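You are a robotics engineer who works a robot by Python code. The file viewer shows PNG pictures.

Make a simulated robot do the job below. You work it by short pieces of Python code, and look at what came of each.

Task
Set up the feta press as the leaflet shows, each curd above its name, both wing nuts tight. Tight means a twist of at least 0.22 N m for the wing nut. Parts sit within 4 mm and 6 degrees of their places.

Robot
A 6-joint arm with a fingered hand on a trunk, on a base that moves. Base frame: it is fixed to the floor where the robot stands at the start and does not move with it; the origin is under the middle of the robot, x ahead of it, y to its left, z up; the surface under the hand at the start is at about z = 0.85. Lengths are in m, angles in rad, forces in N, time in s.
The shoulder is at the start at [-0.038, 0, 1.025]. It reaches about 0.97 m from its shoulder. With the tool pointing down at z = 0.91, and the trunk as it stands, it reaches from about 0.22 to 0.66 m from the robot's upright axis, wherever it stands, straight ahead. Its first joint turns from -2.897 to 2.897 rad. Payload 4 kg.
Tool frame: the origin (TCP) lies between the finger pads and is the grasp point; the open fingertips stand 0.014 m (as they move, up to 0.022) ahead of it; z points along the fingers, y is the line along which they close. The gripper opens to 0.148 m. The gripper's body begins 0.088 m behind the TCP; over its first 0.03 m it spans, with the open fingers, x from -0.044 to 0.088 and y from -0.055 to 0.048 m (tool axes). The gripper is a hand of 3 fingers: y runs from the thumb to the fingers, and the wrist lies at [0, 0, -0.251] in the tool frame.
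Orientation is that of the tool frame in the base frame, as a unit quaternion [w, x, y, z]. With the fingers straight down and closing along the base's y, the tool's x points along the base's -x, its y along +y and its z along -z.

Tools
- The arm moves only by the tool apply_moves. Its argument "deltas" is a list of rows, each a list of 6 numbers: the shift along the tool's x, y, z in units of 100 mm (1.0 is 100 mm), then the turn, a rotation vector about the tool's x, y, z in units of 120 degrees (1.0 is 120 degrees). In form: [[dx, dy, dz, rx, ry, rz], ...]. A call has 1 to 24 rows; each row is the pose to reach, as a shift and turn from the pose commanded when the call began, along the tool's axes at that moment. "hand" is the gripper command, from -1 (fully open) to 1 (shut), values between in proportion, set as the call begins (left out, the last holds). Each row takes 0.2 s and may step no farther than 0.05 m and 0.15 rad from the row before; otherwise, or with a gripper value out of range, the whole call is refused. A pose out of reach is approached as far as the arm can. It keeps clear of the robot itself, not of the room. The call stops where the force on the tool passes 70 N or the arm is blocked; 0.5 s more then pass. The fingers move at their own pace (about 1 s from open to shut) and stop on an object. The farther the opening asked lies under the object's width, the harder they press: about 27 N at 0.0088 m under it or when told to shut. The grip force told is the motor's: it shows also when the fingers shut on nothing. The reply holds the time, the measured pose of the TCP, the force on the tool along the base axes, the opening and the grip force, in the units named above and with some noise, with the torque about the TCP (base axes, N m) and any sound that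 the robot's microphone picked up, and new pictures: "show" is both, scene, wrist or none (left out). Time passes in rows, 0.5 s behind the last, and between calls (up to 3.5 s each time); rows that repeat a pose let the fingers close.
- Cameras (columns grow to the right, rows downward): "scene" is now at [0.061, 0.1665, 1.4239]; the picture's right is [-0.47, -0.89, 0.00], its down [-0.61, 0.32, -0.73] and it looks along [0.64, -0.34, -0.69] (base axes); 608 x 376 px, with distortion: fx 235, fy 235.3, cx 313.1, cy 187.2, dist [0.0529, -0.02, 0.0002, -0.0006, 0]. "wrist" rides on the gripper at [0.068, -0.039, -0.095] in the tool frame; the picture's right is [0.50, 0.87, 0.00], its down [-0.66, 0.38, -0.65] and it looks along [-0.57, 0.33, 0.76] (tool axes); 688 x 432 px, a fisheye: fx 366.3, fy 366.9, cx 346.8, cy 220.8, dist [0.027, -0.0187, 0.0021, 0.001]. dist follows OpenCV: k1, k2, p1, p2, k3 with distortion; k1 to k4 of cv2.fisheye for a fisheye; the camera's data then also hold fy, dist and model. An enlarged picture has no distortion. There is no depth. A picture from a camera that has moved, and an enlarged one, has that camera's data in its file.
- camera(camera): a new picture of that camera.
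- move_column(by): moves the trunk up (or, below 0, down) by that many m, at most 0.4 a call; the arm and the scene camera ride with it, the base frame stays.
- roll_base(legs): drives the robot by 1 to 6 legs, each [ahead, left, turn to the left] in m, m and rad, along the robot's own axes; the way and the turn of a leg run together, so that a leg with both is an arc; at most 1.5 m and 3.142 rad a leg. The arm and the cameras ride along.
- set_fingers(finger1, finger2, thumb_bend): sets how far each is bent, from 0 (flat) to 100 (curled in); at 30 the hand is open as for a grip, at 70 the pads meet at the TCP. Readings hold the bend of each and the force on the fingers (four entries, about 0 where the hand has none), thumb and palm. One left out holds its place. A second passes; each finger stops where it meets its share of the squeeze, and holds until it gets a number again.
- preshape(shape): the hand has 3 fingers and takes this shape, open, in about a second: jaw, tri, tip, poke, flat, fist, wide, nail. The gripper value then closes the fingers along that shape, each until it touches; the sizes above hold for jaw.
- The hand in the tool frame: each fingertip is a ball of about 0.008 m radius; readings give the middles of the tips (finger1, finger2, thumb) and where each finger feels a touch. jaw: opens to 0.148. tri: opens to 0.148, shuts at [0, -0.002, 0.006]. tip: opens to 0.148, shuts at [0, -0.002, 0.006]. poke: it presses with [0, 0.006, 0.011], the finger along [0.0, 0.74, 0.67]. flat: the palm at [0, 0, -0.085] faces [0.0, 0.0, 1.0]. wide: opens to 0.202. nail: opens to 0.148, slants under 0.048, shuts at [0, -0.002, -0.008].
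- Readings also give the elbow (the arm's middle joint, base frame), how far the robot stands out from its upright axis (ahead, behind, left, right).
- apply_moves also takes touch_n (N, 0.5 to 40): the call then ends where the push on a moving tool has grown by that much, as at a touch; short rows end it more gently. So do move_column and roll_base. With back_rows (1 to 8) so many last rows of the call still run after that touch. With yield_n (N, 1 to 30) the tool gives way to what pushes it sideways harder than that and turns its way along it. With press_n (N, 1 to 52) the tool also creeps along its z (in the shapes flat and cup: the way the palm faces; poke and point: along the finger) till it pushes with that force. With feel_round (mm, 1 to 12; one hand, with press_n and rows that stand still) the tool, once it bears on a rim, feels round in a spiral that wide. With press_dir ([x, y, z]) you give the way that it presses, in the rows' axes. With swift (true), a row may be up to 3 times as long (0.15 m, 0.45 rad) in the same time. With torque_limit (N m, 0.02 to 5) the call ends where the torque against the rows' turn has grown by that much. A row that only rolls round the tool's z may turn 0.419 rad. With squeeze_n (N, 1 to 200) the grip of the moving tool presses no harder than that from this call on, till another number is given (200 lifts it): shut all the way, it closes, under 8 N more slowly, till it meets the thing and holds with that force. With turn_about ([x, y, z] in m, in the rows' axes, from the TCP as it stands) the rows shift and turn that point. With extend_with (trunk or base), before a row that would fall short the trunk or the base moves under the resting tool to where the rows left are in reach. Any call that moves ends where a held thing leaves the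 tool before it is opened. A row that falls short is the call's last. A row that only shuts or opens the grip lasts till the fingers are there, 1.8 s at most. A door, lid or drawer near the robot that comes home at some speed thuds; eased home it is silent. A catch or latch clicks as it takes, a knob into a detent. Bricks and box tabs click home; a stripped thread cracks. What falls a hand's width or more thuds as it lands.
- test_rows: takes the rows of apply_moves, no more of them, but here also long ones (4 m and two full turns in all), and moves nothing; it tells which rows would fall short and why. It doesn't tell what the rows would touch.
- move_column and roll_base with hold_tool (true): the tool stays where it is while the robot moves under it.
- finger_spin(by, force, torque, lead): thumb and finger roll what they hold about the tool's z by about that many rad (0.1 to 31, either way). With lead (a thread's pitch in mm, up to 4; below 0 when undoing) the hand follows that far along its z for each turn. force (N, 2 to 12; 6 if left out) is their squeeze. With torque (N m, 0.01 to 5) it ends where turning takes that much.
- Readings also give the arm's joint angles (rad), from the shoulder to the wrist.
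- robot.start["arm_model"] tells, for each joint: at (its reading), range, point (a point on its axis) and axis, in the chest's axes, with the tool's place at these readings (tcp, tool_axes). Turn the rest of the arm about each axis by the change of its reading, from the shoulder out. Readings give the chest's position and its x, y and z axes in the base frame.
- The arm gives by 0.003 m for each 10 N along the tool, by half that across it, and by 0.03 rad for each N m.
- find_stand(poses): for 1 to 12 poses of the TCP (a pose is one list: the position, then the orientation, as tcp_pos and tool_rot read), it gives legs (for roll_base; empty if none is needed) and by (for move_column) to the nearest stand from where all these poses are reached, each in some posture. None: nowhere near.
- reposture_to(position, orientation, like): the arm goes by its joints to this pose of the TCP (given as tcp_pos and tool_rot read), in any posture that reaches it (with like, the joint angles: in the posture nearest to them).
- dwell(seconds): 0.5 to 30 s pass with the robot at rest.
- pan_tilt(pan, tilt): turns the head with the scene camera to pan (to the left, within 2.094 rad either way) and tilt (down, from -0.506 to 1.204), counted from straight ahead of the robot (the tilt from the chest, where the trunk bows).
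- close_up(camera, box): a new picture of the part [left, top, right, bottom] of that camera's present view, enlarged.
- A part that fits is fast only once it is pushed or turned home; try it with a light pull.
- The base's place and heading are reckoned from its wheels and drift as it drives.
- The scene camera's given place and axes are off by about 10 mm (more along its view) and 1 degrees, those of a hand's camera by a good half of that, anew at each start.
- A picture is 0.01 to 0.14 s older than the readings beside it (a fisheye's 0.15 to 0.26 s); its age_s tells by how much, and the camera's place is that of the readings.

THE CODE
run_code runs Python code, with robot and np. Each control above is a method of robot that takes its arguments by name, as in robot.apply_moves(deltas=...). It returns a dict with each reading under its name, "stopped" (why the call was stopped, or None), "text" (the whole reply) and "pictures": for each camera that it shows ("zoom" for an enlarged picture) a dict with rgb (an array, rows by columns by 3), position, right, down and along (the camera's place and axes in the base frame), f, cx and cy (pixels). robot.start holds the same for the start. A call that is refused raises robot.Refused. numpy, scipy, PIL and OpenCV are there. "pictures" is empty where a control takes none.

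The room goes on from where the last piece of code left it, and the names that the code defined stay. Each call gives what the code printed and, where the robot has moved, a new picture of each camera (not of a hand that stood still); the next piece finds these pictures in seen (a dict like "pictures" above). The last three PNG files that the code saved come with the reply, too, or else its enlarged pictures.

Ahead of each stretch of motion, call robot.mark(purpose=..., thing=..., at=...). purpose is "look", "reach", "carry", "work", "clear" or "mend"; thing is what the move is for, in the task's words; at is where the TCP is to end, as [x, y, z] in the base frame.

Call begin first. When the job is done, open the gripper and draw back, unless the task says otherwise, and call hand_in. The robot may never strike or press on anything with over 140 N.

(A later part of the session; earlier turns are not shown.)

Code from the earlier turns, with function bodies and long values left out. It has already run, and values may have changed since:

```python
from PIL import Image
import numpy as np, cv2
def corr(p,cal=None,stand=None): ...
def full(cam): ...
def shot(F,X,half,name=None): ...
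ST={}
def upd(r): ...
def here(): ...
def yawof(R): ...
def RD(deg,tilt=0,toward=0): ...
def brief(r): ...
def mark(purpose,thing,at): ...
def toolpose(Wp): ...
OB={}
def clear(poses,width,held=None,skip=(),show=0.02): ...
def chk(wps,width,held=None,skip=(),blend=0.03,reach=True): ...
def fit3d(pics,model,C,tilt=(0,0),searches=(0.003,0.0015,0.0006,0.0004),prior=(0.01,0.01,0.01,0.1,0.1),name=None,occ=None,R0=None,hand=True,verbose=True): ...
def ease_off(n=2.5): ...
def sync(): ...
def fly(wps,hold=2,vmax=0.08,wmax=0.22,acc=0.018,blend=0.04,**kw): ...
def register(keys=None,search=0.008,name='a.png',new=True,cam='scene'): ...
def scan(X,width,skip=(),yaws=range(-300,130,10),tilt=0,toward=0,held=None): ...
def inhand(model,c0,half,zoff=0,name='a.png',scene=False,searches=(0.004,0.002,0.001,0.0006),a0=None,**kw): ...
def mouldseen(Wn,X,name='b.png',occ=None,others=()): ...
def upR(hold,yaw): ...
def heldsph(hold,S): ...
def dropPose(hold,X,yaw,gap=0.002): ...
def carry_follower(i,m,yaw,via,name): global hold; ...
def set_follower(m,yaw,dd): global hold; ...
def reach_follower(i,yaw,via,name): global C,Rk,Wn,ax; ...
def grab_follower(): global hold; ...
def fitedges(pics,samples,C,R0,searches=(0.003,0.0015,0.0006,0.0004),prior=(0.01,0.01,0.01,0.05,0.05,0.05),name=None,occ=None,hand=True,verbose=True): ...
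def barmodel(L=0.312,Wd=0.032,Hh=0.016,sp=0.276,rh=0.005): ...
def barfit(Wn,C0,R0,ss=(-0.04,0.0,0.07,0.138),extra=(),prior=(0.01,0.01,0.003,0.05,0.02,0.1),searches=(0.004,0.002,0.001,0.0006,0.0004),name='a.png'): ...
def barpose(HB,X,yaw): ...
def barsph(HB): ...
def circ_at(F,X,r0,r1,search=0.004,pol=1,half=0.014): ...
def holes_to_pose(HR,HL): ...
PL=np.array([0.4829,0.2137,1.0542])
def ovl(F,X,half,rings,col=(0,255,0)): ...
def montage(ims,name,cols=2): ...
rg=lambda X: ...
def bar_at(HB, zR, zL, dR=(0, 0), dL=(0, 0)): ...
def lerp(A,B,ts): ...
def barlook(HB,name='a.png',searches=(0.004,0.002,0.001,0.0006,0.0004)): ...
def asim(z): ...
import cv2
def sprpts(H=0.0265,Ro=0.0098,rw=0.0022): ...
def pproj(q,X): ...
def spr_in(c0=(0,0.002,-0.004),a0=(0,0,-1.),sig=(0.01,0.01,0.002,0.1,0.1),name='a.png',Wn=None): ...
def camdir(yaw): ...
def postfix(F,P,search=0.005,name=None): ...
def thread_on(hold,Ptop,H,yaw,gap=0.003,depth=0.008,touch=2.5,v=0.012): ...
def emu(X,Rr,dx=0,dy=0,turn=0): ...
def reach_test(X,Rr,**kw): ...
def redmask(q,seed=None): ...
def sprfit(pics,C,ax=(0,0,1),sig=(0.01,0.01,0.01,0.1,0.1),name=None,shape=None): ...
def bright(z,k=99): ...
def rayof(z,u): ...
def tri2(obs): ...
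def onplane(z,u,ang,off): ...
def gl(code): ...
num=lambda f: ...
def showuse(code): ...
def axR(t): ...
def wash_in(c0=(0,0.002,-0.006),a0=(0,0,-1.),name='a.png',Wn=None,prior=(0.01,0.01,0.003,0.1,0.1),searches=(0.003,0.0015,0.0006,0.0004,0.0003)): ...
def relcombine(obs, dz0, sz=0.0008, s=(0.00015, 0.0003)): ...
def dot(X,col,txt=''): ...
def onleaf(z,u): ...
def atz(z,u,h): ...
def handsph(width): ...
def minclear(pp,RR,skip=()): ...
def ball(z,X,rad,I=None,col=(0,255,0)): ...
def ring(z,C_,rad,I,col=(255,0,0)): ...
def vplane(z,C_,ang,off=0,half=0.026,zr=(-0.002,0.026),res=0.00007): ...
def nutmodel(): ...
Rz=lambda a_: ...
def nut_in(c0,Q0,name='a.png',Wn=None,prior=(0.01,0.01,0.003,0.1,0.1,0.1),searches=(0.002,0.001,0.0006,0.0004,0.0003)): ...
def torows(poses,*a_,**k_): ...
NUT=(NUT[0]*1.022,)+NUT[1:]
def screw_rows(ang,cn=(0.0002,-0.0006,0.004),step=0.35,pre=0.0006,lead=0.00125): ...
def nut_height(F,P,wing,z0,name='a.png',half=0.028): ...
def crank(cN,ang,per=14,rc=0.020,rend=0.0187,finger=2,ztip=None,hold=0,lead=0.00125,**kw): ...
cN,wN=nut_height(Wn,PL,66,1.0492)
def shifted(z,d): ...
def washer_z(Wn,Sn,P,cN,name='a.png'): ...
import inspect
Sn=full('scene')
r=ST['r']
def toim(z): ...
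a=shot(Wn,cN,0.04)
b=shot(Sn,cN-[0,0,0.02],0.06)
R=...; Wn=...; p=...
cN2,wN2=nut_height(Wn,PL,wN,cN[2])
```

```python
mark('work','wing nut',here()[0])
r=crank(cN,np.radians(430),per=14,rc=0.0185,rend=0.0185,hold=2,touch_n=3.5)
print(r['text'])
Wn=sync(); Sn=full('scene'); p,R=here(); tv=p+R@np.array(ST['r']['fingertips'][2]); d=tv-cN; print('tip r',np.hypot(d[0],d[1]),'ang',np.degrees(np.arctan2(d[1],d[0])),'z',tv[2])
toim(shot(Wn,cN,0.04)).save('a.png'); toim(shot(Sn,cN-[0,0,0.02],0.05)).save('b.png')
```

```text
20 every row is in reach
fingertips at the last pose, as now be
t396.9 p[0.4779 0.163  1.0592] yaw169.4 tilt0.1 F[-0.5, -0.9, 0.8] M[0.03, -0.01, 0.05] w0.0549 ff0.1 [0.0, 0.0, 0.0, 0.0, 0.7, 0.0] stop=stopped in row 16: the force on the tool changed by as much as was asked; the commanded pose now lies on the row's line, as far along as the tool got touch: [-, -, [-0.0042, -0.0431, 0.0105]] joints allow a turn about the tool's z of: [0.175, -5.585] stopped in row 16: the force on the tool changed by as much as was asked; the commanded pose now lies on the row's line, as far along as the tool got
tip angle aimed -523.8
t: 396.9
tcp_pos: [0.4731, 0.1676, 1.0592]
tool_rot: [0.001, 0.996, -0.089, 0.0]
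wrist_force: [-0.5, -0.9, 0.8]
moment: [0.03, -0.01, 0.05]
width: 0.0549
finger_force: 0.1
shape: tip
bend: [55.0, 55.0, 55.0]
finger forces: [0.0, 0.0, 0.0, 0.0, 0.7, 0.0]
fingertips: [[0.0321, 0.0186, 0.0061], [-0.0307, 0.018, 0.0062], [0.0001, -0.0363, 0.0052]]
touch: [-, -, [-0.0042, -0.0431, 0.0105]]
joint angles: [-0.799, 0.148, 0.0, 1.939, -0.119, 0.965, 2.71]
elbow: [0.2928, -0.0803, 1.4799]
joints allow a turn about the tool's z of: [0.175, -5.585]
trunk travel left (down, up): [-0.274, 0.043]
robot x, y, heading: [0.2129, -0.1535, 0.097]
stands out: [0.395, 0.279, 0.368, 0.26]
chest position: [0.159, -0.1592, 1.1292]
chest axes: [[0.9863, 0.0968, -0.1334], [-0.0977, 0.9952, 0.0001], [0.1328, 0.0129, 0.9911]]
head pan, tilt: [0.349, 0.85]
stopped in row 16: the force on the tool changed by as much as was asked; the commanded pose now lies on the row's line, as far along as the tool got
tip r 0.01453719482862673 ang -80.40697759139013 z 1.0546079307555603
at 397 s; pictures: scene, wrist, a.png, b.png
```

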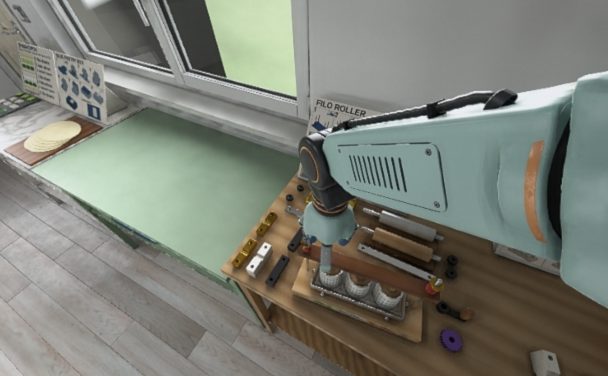

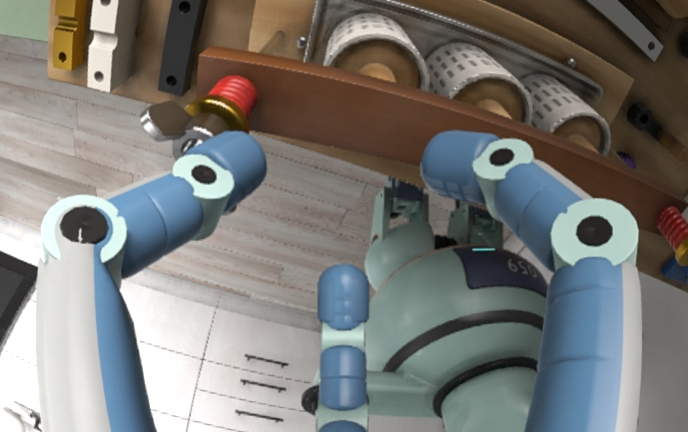

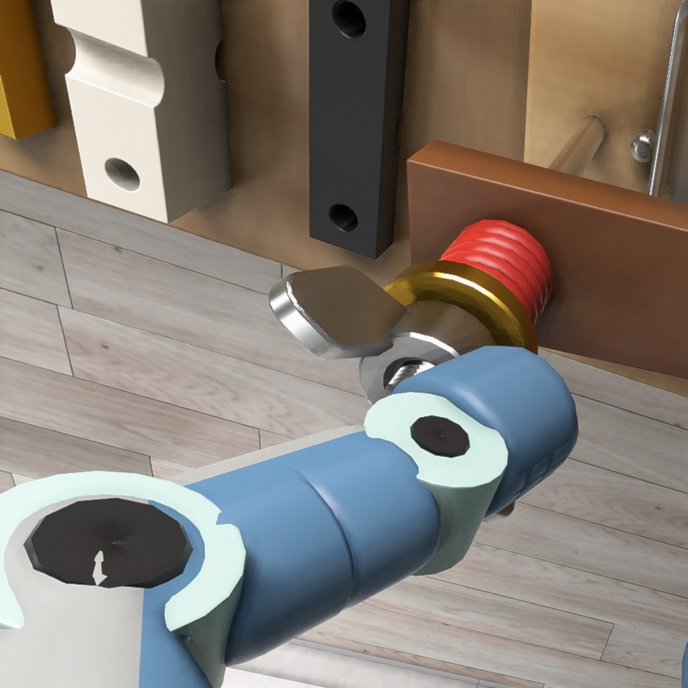

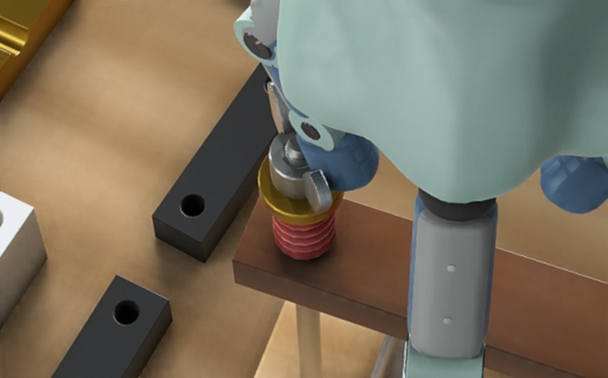

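```python
cN2,wN2=nut_height(Wn,PL,wN,cN[2]-0.001)
print(cN2,wN2)
zb=shot(Sn,np.r_[PL[:2],1.04],0.03); toim(zb).resize((1216,752)).save('b.png')
```

```text
post [-2.8  1.9  0. ] 0.31 hub top 1.04849 bottom 1.03629 wing 61.6
[0.48010919 0.21559932 1.04849032] 61.62095660970029
at 397 s; pictures: a.png, b.png
```

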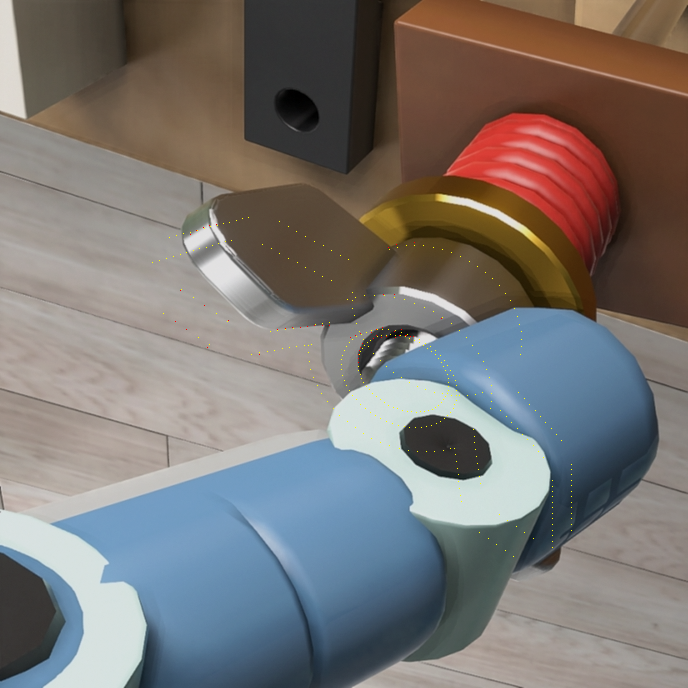

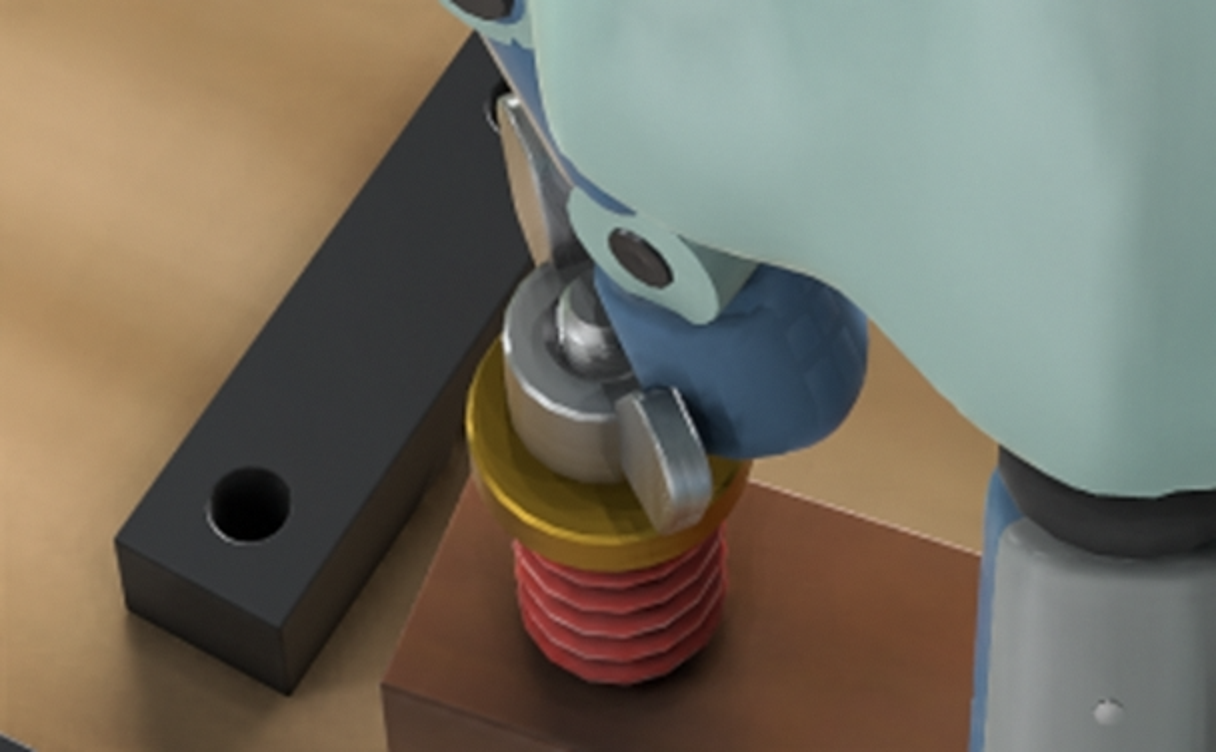

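```python
z=shot(Wn,cN,0.028)
best=None
for w0 in (45,50,55):
    c,Rr=fitedges([z],NUT,cN-[0,0,0.001],Rz(w0),searches=(0.002,0.0012,0.0006,0.0004,0.0003),prior=(0.0003,0.0003,0.005,1e-4,1e-4,0.2),name='a.png',verbose=False)
    print(w0,c.round(5),np.degrees(np.arctan2(Rr[1,0],Rr[0,0])))
```

```text
45 [0.48189 0.21325 1.04928] 49.11481623333067
50 [0.48188 0.21323 1.04929] 49.13089872166268
55 [0.48189 0.21326 1.04921] 49.35174929866812
at 397 s; pictures: a.png
```

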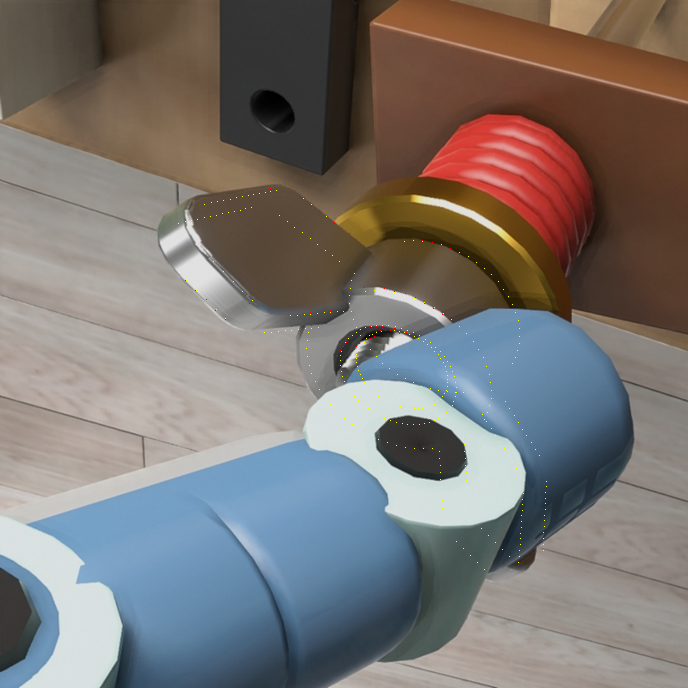

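```python
def warp_to(zz,X,half,size=700,up=np.array([0,0,1.]),ref=None):
    # re-render a pinhole picture on the vertical plane through X facing the camera
    q=corr(zz) if not zz.get('_c') else zz
    o=q['position']; u=X-o; u/=np.linalg.norm(u); ex=np.cross(u,up); ex/=np.linalg.norm(ex); ey=up
    g=np.linspace(-half,half,size); A,B=np.meshgrid(g,-g); Pw=X+A[...,None]*ex+B[...,None]*ey
    D=Pw-o; zc=D@q['along']; px=q['cx']+q['f']*(D@q['right'])/zc; py=q['cy']+q['f']*(D@q['down'])/zc
    return cv2.remap(np.asarray(zz['rgb']).astype(np.uint8),px.astype(np.float32),py.astype(np.float32),cv2.INTER_CUBIC)
import cv2
X=np.r_[cN[:2],1.04]
now_s=shot(Sn,cN-[0,0,0.02],0.06); now_w=shot(Wn,cN,0.04)
ims=[Image.fromarray(warp_to(q,X,0.035,600)) for q in (b,now_s,a,now_w)]
from PIL import ImageDraw
for im in ims:
    d=ImageDraw.Draw(im)
    for k in range(-30,31,5):
        y=300-k/35*300; d.line([(0,y),(25,y)],fill=(0,255,0)); d.text((28,y-5),'%.3f'%(1.04+k/1000),fill=(0,255,0))
montage(ims,'a.png',2)
```

```text
at 397 s; pictures: a.png
```

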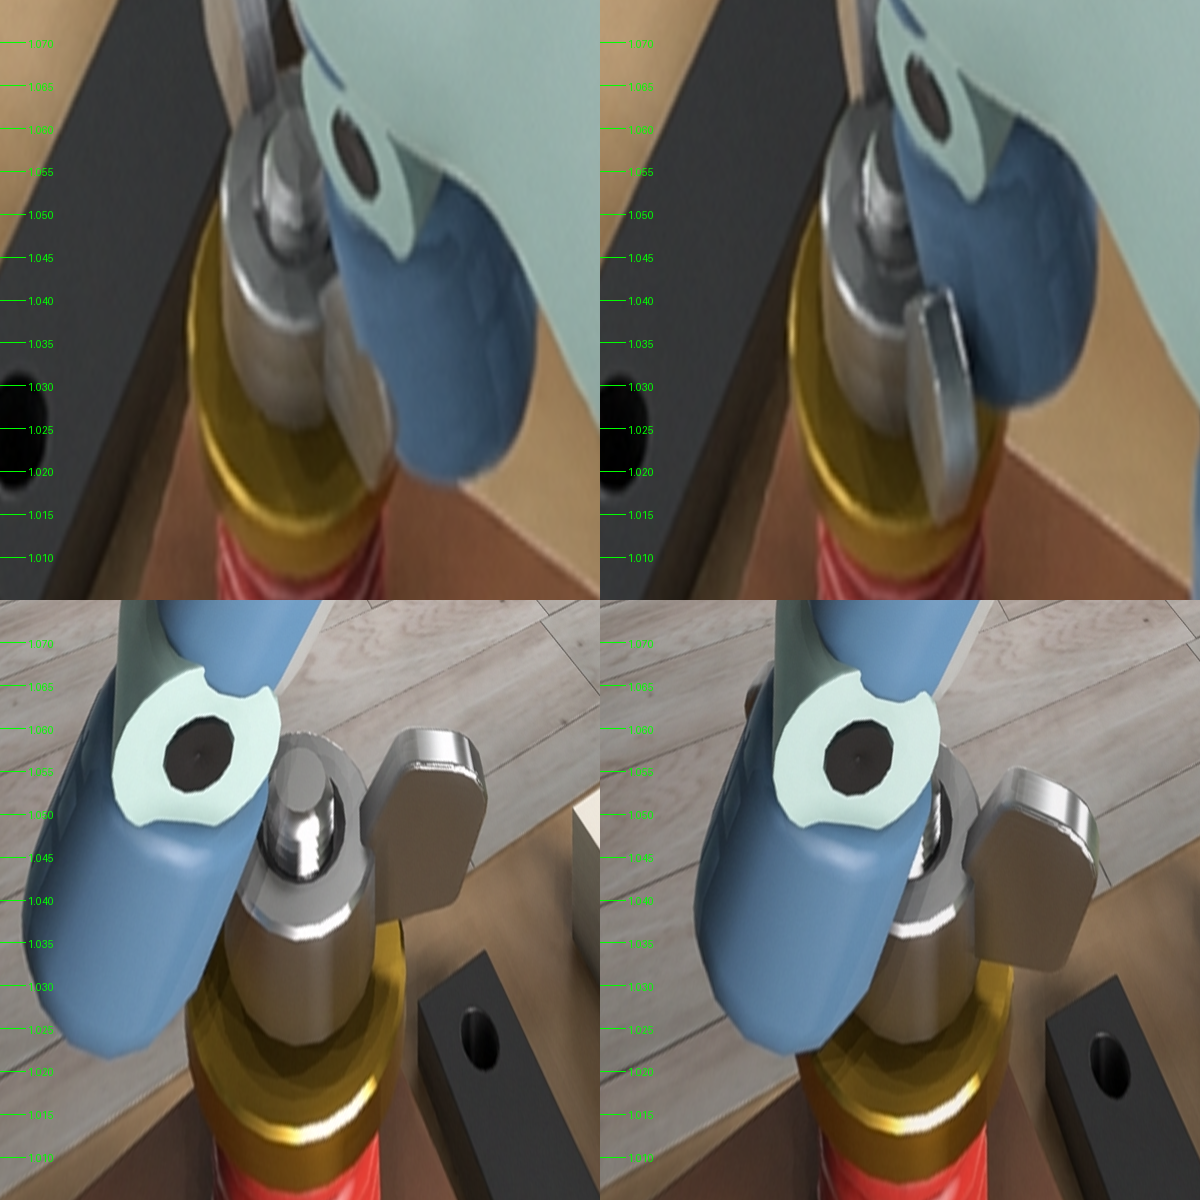

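```python
prev_s,prev_w=now_s,now_w
cN=np.array([0.4818,0.2131,1.0489])
r=crank(cN,np.radians(372),per=14,rc=0.018,rend=0.018,hold=2,touch_n=5.0,lead=0.001)
Wn=sync(); Sn=full('scene'); p,R=here(); tv=p+R@np.array(ST['r']['fingertips'][2]); d=tv-cN; print('tip r',np.hypot(d[0],d[1]),'ang',np.degrees(np.arctan2(d[1],d[0])),'z',tv[2]); print(ST['r'].get('mean force'),ST['r']['fingertips'],ST['r']['finger forces'])
now_s=shot(Sn,cN-[0,0,0.02],0.06); now_w=shot(Wn,cN,0.04)
def cmp(L,X,name='a.png',half=0.035):
    ims=[Image.fromarray(warp_to(q,X,half,600)) for q in L]
    for im in ims:
        d=ImageDraw.Draw(im)
        for k in range(-30,31,5):
            y=300-k/(half*1000)*300; d.line([(0,y),(25,y)],fill=(0,255,0)); d.text((28,y-5),'%.3f'%(X[2]+k/1000),fill=(0,255,0))
    montage(ims,name,2)
cmp((prev_s,now_s,prev_w,now_w),X)
```

```text
18 every row is in reach
fingertips at the last pose, as now be
t402.4 p[0.4751 0.1563 1.0581] yaw169.6 tilt0.1 F[1.2, -2.3, -0.1] M[0.02, 0.01, -0.05] w0.0547 ff0.1 [0.0, 0.1, 0.1, 0.0, 2.3, 0.0] stop=None mean force: [1.47, -0.99, 0.27] touch: [-, -, [-0.0062, -0.0397, 0.0009]] joints allow a turn about the tool's z of: [0.175, -5.585]
tip angle aimed -452.5
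tip r 0.02074611676436746 ang -94.7037256063887 z 1.0537256531837542
[1.47, -0.99, 0.27] [[0.0321, 0.0186, 0.0061], [-0.0307, 0.018, 0.0062], [0.0, -0.0348, 0.0047]] [0.0, 0.1, 0.1, 0.0, 2.3, 0.0]
at 402 s; pictures: scene, wrist, a.png
```

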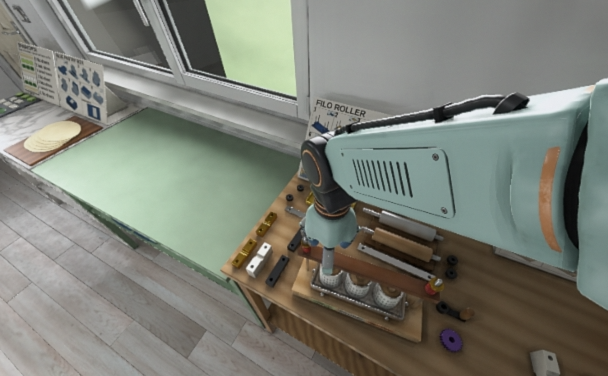

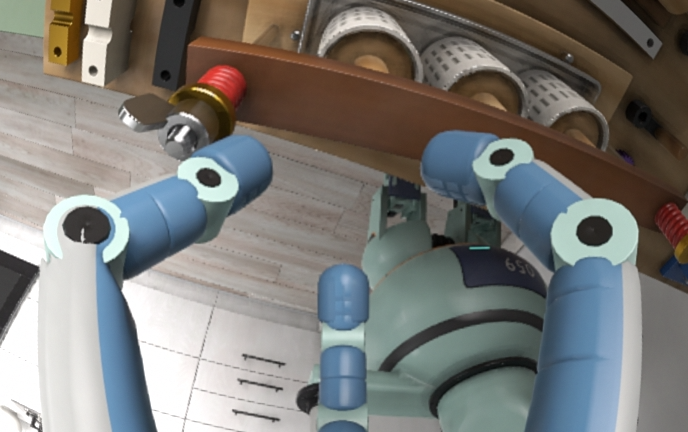

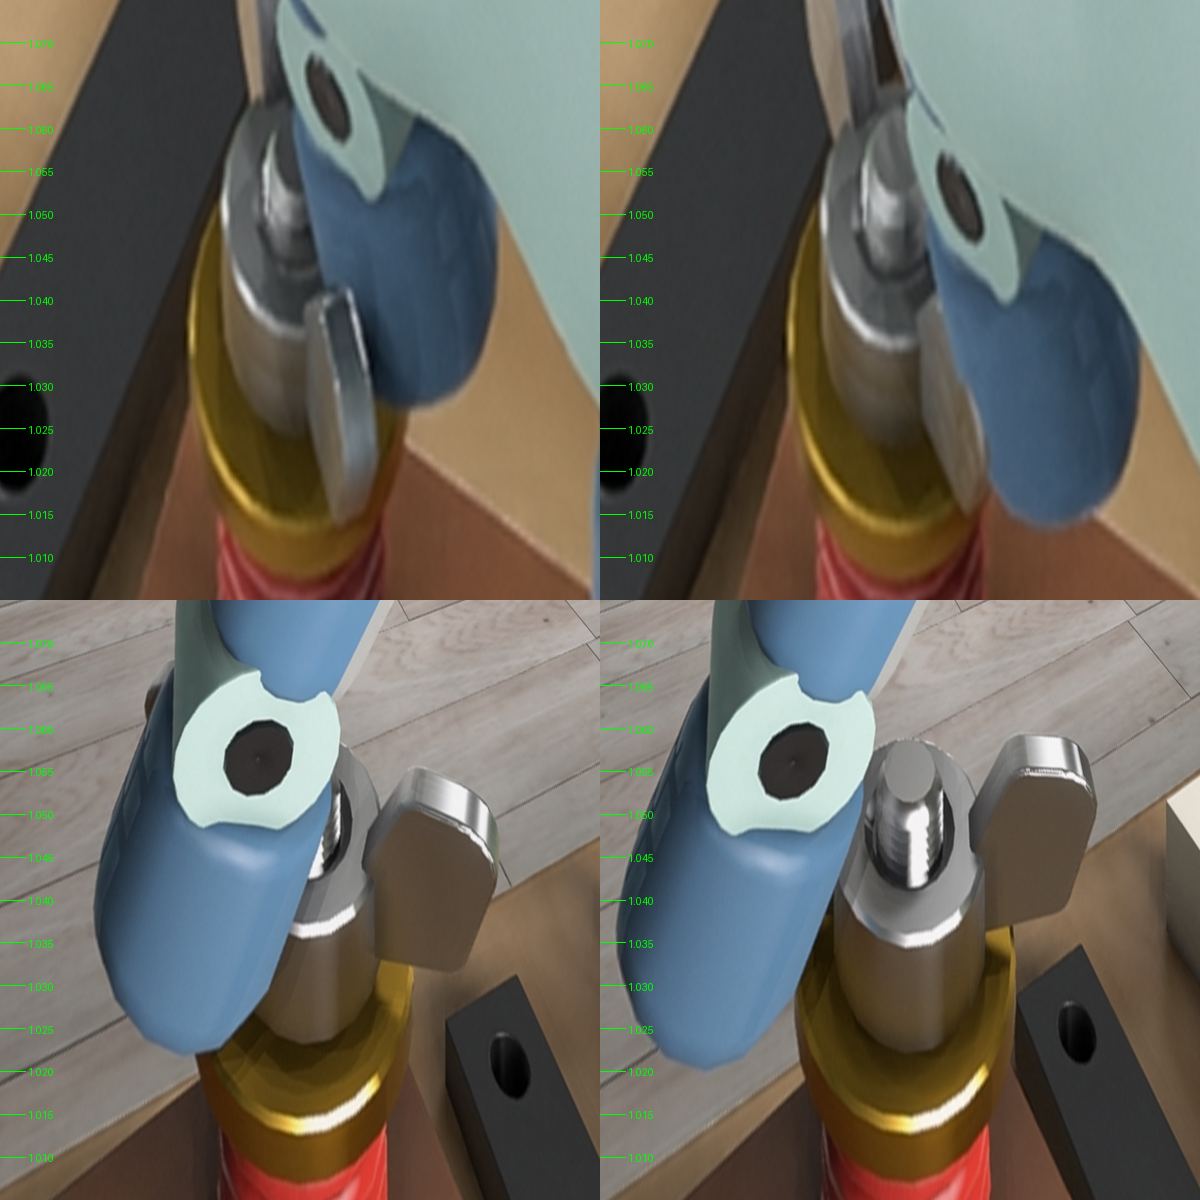

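```python
cN2,wN2=nut_height(Wn,PL,61,1.0477,name='c.png')
zw=washer_z(Wn,Sn,PL,cN2)
```

```text
post [-1.5  0.7  0. ] 0.49 hub top 1.04762 bottom 1.03542 wing 58.9
each [[-0.4, -0.4, -18.6], [-0.4, -0.1, -18.6]] -> [ -0.41  -0.32 -18.62]
washer top 1.03558
at 402 s; pictures: c.png, a.png, b.png
```

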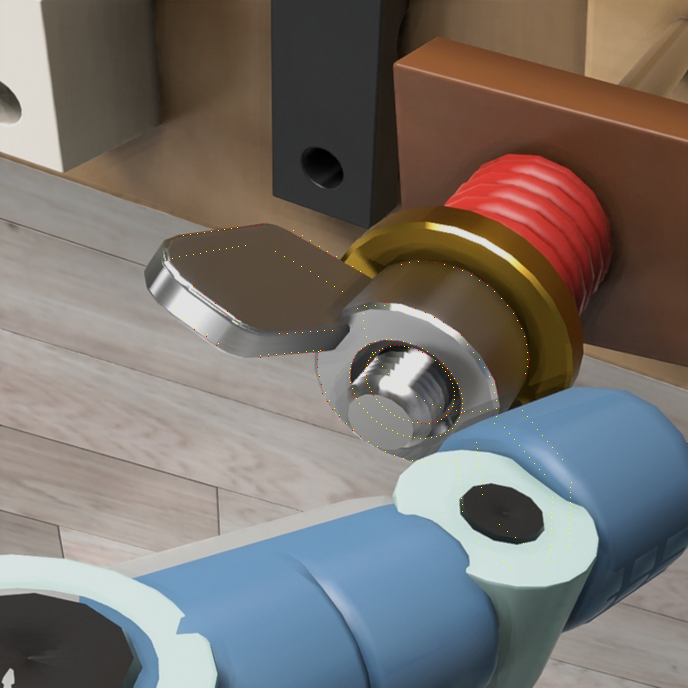

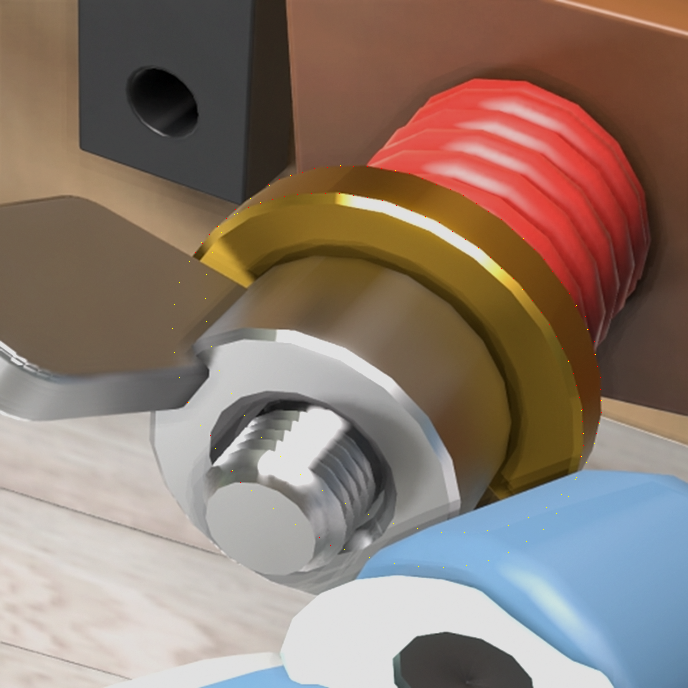

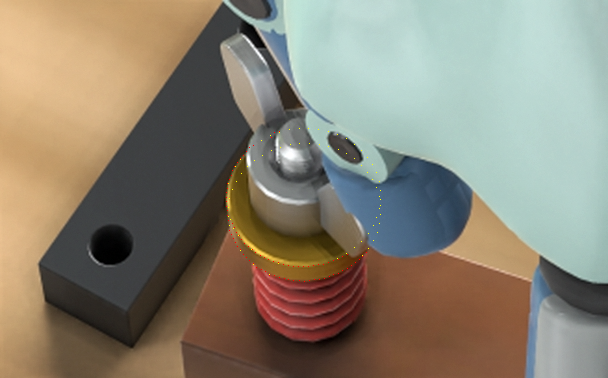

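```python
prev_s,prev_w=now_s,now_w
cN=np.array([0.4816,0.2138,1.0476])
def crank2(cN,ang,per=14,rc=0.018,hold=2,lead=0.00125,tv0=(0.0,-0.0362,0.0056),**kw):
    # as crank, but with the unloaded thumb tip
    p,R=here(); tv=R@np.array(tv0); d=(p+tv-cN)[:2]; th0=np.arctan2(d[1],d[0]); z0=(p+tv)[2]
    n=int(np.ceil(ang/(2*np.pi/per)+0.8)); w=np.array([0.6]+[1]*(n-2)+[0.6]); th=np.cumsum(w)/w.sum()*ang; rr=np.array([(np.linalg.norm(d)+rc)/2]+[rc]*(n-1))
    poses=[(np.array([cN[0]+r_*np.cos(th0-t),cN[1]+r_*np.sin(th0-t),z0-lead*t/(2*np.pi)])-tv,R) for t,r_ in zip(th,rr)]; poses+=poses[-1:]*hold
    t_=robot.test_rows(deltas=torows(poses))['text']; print(len(poses),t_[:22],'from',round(float(np.degrees(th0)),1),'r',round(float(np.linalg.norm(d)),4),'z',round(z0,4))
    if 'every row' not in t_: print(t_); return None
    r=upd(robot.apply_moves(deltas=torows(poses),**kw)); brief(r); print('tip angle aimed',round(float(np.degrees(th0-ang)),1)); return r
r=crank2(cN,np.radians(240),touch_n=5.0)
Wn=sync(); Sn=full('scene'); p,R=here(); tv=p+R@np.array(ST['r']['fingertips'][2]); d=tv-cN; print('tip r',np.hypot(d[0],d[1]),'ang',np.degrees(np.arctan2(d[1],d[0])),'z',tv[2]); print(ST['r'].get('mean force'),ST['r']['fingertips'],ST['r']['finger forces'])
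now_s=shot(Sn,cN-[0,0,0.02],0.06); now_w=shot(Wn,cN,0.04)
cmp((prev_s,now_s,prev_w,now_w),X)
```

```text
13 every row is in reach
 from -93.6 r 0.02 z 1.0528
t406.4 p[0.4925 0.1861 1.0562] yaw169.9 tilt0.2 F[-1.5, 2.5, 0.2] M[0.01, 0.01, 0.07] w0.0552 ff0.0 [0.1, 0.0, 0.0, 0.0, 2.7, 0.0] stop=None mean force: [-1.27, 2.64, -0.02] touch: [-, -, [0.001, -0.0306, 0.0061]] joints allow a turn about the tool's z of: [0.175, -5.585]
tip angle aimed -333.6
tip r 0.01981406068851106 ang 28.85600638637213 z 1.0516467453127296
[-1.27, 2.64, -0.02] [[0.0321, 0.0186, 0.0061], [-0.0307, 0.018, 0.0062], [-0.0002, -0.0368, 0.0052]] [0.1, 0.0, 0.0, 0.0, 2.7, 0.0]
at 406 s; pictures: scene, wrist, a.png
```

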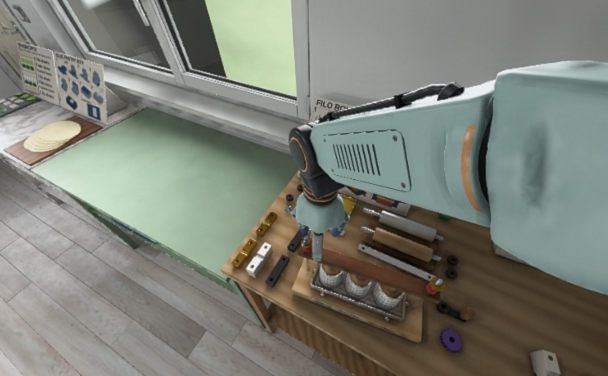

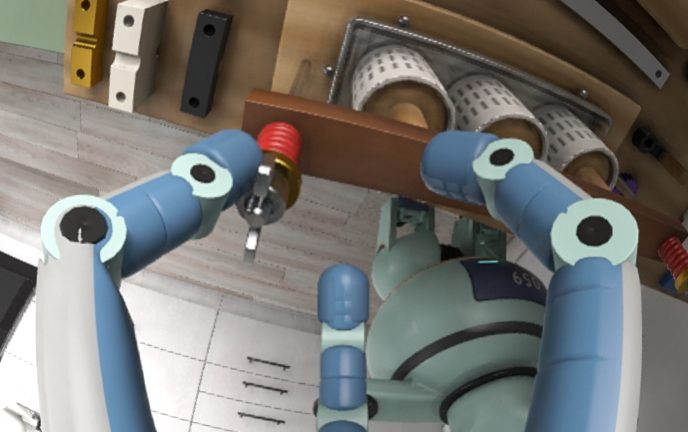

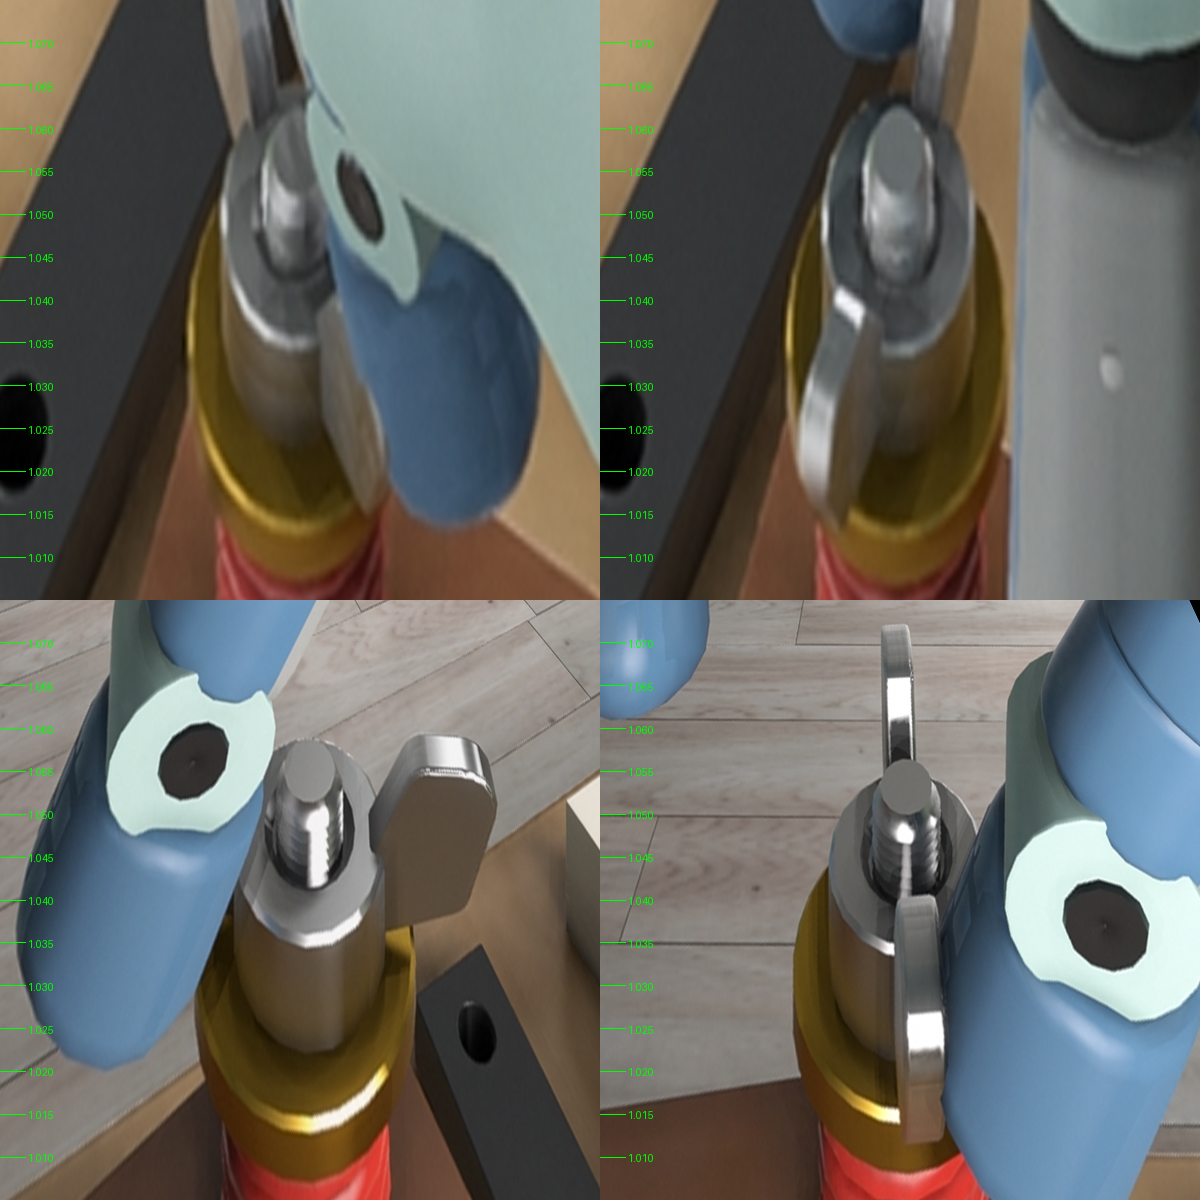

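```python
cN2,wN2=nut_height(Wn,PL,0,1.0468,name='c.png')
zw=washer_z(Wn,Sn,PL,cN2)
# scene-image shifts of patches between the two scene shots (same camera pose)
def shift(z0,z1,P3,half=0.004):
    a_=warp_to(z0,P3,half*2,160).astype(np.float32).mean(2); b_=warp_to(z1,P3,half*2,160).astype(np.float32).mean(2)
    t=a_[40:120,40:120]; m=cv2.matchTemplate(b_,t,cv2.TM_CCOEFF_NORMED); _,mx,_,loc=cv2.minMaxLoc(m)
    return round((loc[0]-40)*half*4/160*1e3,2),round(-(loc[1]-40)*half*4/160*1e3,2),round(mx,2)
o=corr(now_s)['position']; u=X-o; u[2]=0; u/=np.linalg.norm(u); ex=np.cross(u,[0,0,1.])
for nm,P3 in (('washer front',np.r_[cN[:2],1.034]-u*0.011-ex*0.006),('spring',np.r_[cN[:2],1.01]-u*0.01-ex*0.004),('bar corner',np.array([0.4655,0.2320,0.9993])),('black block hole',np.r_[X[:2],1.0245]-ex*0.033)):
    print(nm,shift(b,now_s,P3),shift(prev_s,now_s,P3))
```

```text
post [-0.3  0.1  0. ] 0.68 hub top 1.04691 bottom 1.03471 wing 3.6
each [[-0.1, -0.1, -18.6], [0.1, -0.1, -18.6]] -> [  0.02  -0.08 -18.45]
washer top 1.03575
washer front (0.0, -1.1, 0.42) (0.0, -0.9, 0.46)
spring (-0.4, -0.5, 0.97) (-0.2, -0.4, 0.96)
bar corner (-0.1, -0.7, 0.98) (-0.1, -0.5, 0.98)
black block hole (-0.2, 0.0, 0.99) (-0.2, 0.3, 0.99)
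at 406 s; pictures: c.png, a.png, b.png
```

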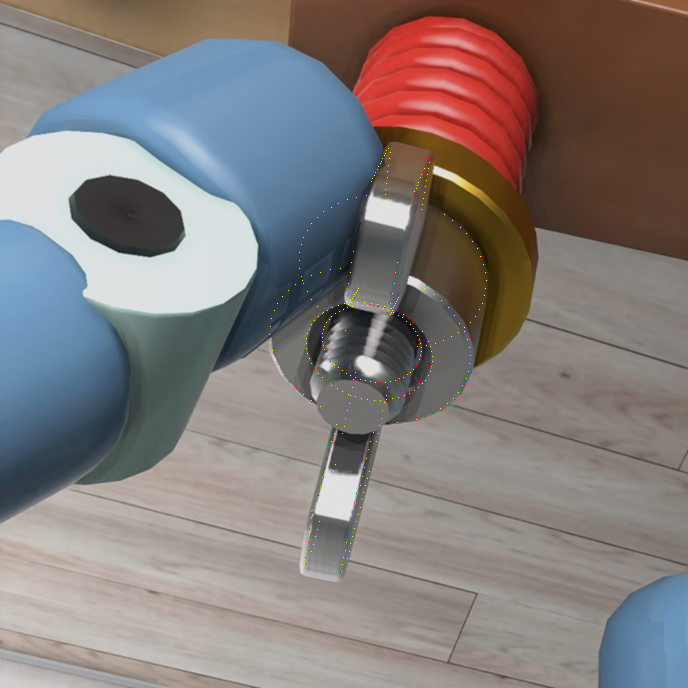

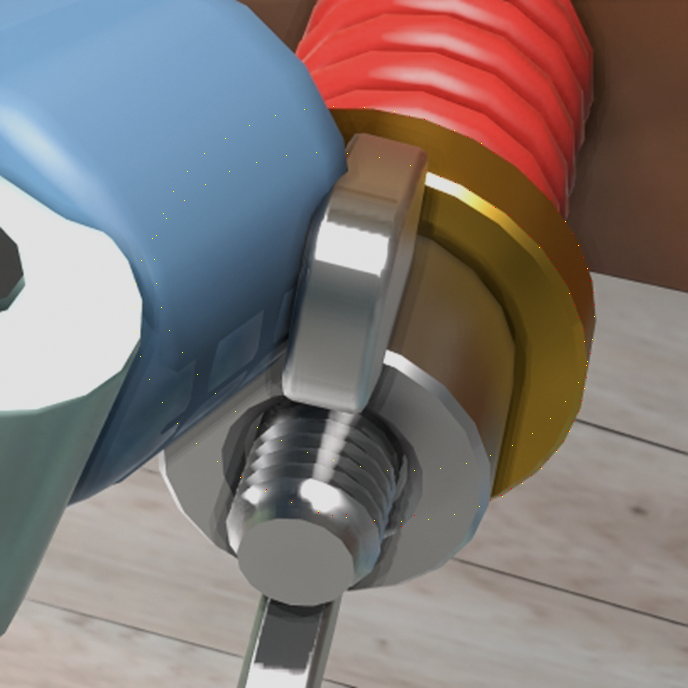

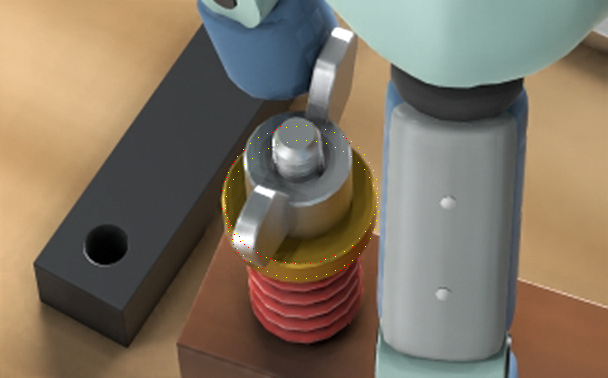

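```python
wL=wN2; cL=cN2.copy()
print({k:(np.round(np.array(v,dtype=object)[0],3) if False else (len(v) if hasattr(v,'__len__') else v)) for k,v in OB.items()})
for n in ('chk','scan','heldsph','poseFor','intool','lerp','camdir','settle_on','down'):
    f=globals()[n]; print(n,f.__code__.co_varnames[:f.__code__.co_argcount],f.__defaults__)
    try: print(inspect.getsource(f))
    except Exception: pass
print(OB['wn2'])
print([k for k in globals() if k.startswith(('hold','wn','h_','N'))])
```

```text
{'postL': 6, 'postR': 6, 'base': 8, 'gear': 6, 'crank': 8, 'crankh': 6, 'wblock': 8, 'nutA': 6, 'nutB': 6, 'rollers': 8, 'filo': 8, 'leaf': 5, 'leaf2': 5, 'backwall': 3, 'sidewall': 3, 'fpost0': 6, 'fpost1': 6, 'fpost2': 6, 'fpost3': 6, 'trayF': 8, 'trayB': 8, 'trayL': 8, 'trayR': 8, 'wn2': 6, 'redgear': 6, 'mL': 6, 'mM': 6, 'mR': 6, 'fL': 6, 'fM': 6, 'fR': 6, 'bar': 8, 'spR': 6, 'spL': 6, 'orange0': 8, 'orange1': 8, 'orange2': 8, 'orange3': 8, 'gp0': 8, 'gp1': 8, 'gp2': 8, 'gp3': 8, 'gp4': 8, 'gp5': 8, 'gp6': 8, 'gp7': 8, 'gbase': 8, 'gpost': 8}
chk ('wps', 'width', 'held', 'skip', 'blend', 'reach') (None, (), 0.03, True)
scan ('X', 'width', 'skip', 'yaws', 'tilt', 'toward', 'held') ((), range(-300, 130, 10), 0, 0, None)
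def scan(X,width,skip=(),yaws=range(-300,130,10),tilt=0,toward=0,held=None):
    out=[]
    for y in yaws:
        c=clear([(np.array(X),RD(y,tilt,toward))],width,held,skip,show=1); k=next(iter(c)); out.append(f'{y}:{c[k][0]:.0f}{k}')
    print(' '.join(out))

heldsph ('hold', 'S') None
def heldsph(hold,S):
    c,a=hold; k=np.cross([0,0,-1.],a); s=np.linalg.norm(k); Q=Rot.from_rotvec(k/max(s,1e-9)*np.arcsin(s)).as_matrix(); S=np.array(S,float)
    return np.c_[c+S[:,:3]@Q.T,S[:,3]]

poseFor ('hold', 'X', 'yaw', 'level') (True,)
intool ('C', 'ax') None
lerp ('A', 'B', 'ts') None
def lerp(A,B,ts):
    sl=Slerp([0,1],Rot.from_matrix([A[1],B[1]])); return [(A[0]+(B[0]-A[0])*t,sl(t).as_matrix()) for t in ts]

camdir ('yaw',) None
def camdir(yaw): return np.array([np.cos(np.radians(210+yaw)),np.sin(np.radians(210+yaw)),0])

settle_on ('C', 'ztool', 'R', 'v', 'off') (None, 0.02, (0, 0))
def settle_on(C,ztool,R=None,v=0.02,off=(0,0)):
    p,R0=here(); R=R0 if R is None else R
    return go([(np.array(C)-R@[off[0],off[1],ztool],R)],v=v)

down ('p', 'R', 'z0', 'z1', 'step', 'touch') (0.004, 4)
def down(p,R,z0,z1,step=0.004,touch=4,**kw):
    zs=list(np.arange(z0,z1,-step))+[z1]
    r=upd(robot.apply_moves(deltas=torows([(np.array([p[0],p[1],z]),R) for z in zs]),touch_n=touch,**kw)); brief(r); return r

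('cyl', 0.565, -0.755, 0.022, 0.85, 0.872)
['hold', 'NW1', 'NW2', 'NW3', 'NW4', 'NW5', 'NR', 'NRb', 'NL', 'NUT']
at 406 s; pictures: none, as the robot has not moved
```

```python
OB['wn2']=('cyl',0.5592,-0.755,0.022,0.85,0.872)
OB['nL']=('cyl',PL[0],PL[1],0.022,1.035,1.057)
p,R=here(); N2=np.array([0.5592,-0.755,0.8625])
y0=yawof(R)-360; yp=-101
def Ry(y): return RD(y)
wps=[(p+[-0.001,0.002,0.03],R),(np.array([0.50,0.10,1.125]),Ry(y0+8)),(np.array([0.52,-0.20,1.125]),Ry(y0+38)),(np.array([0.552,-0.66,1.02]),Ry(yp-6)),(np.array([0.559,-0.753,0.95]),Ry(yp)),(np.array([0.559,-0.753,0.905]),Ry(yp))]
print(chk(wps,0.055,None,('postL','spL','nL','bar')))
print(chk(wps[:],0.055,None,('postL','spL','nL')))
print(OB['gpost'],OB['gbase'],OB['fpost0'],OB['fpost1'],OB['fpost2'],OB['fpost3'])
```

```text
clear mm (of 132): {'fpost2': (14.3, 114)}
every row is in reach
None
clear mm (of 132): {'fpost2': (14.3, 114)}
every row is in reach
None
('box', 0.8925, -0.1123, -1.3, 0.022, 0.006, 0.85, 0.915) ('box', 0.8925, -0.1123, -1.3, 0.052, 0.012, 0.85, 0.868) ('cyl', 0.508, -0.445, 0.008, 0.85, 0.985) ('cyl', 0.44, -0.445, 0.008, 0.85, 0.985) ('cyl', 0.508, -0.645, 0.008, 0.85, 0.985) ('cyl', 0.44, -0.645, 0.008, 0.85, 0.985)
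at 406 s; pictures: scene, wrist
```

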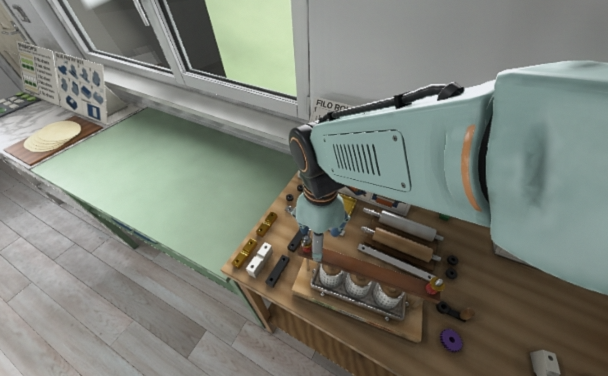

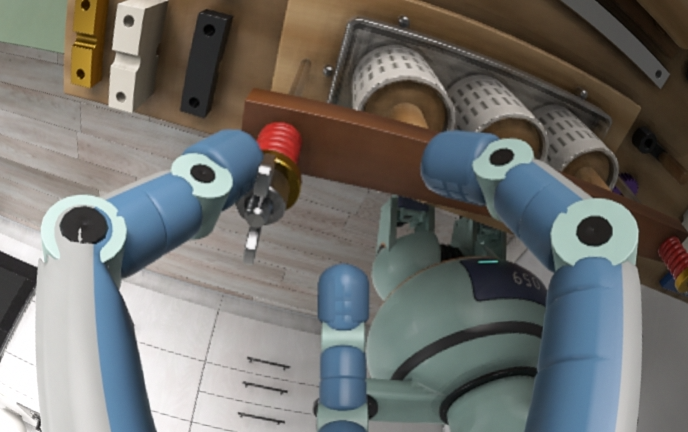

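```python
wps=[(p+[-0.001,0.002,0.03],R),(np.array([0.50,0.10,1.125]),Ry(y0+8)),(np.array([0.52,-0.20,1.125]),Ry(y0+38)),(np.array([0.56,-0.69,1.045]),Ry(yp-6)),(np.array([0.562,-0.755,0.97]),Ry(yp)),(np.array([0.559,-0.753,0.905]),Ry(yp))]
chk(wps,0.055,None,('postL','spL','nL'))
c=clear([(wps[-1][0],wps[-1][1]),(N2+[0,0,0.003],Ry(yp))],0.05,None,('wn2',),show=3); print(c)
```

```text
clear mm (of 135): {'fpost2': (16.0, 134)}
every row is in reach
{'fpost2': (7.9, 1), 'filo': (55.0, 1), 'fpost3': (66.6, 1), 'sidewall': (80.6, 1), 'redgear': (102.9, 1), 'orange0': (115.3, 1), 'orange1': (124.2, 1), 'orange2': (134.4, 1), 'orange3': (145.7, 1), 'leaf': (181.0, 1), 'fpost0': (200.3, 0), 'fpost1': (216.6, 0), 'wblock': (313.9, 1), 'backwall': (376.0, 1), 'crankh': (477.3, 1), 'crank': (483.6, 1), 'gear': (486.9, 1), 'nutB': (516.9, 1), 'nutA': (528.1, 1), 'rollers': (551.9, 1), 'bar': (571.3, 0), 'base': (575.9, 1), 'spR': (576.9, 0), 'postR': (586.1, 0), 'gp0': (588.1, 1), 'gp1': (595.0, 1), 'gp2': (601.8, 1), 'gp3': (608.8, 1), 'gp4': (615.7, 1), 'trayR': (617.8, 1), 'trayF': (618.3, 1), 'gbase': (618.6, 1), 'gp5': (622.7, 1), 'trayB': (623.4, 1), 'gp6': (629.8, 1), 'mR': (629.9, 1), 'gpost': (632.5, 1), 'gp7': (636.9, 1), 'fR': (647.6, 0), 'mM': (703.1, 0), 'leaf2': (711.2, 1), 'fM': (720.3, 0), 'mL': (773.7, 0), 'fL': (791.0, 0), 'nL': (844.1, 0), 'trayL': (844.8, 1), 'spL': (852.7, 0), 'postL': (861.9, 0)}
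at 406 s; pictures: scene, wrist
```

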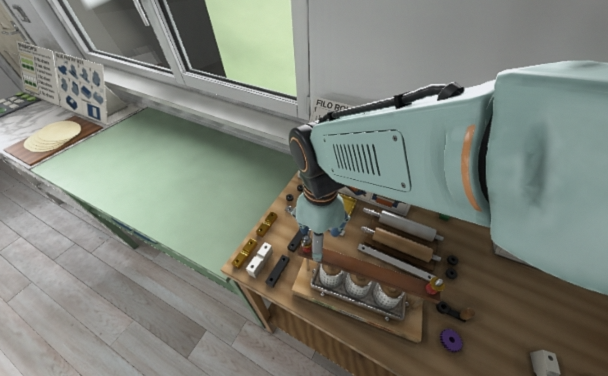

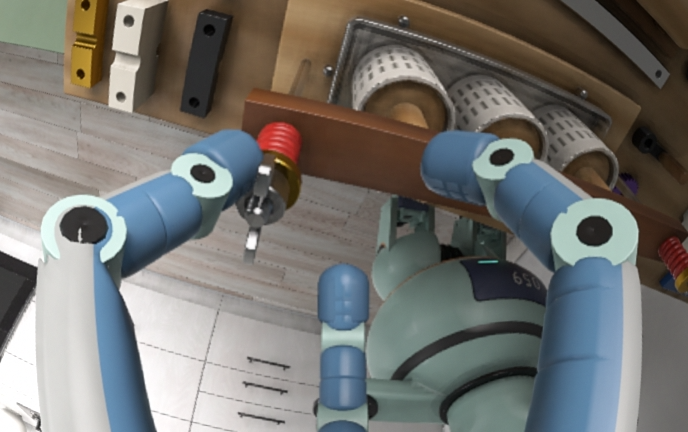

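```python
scan(N2+[0,0,0.003],0.05,('wn2',),yaws=(-281,-221,-161,-101,-41,19))
for yp in (-41,19,-161):
    wps=[(p+[-0.001,0.002,0.03],R),(np.array([0.50,0.10,1.125]),Ry(y0+(yp-y0)*0.1)),(np.array([0.52,-0.20,1.125]),Ry(y0+(yp-y0)*0.42)),(np.array([0.56,-0.69,1.045]),Ry(y0+(yp-y0)*0.93)),(np.array([0.561,-0.755,0.97]),Ry(yp)),(np.array([0.559,-0.754,0.905]),Ry(yp)),(N2+[0,0,0.003],Ry(yp))]
    print(yp); chk(wps,0.055,None,('postL','spL','nL','wn2'))
```

```text
-281:28filo -221:61filo -161:28filo -101:8fpost2 -41:28filo 19:60sidewall
-41
clear mm (of 140): {}
every row is in reach
19
clear mm (of 142): {}
every row is in reach
-161
clear mm (of 140): {}
every row is in reach
at 406 s; pictures: scene, wrist
```

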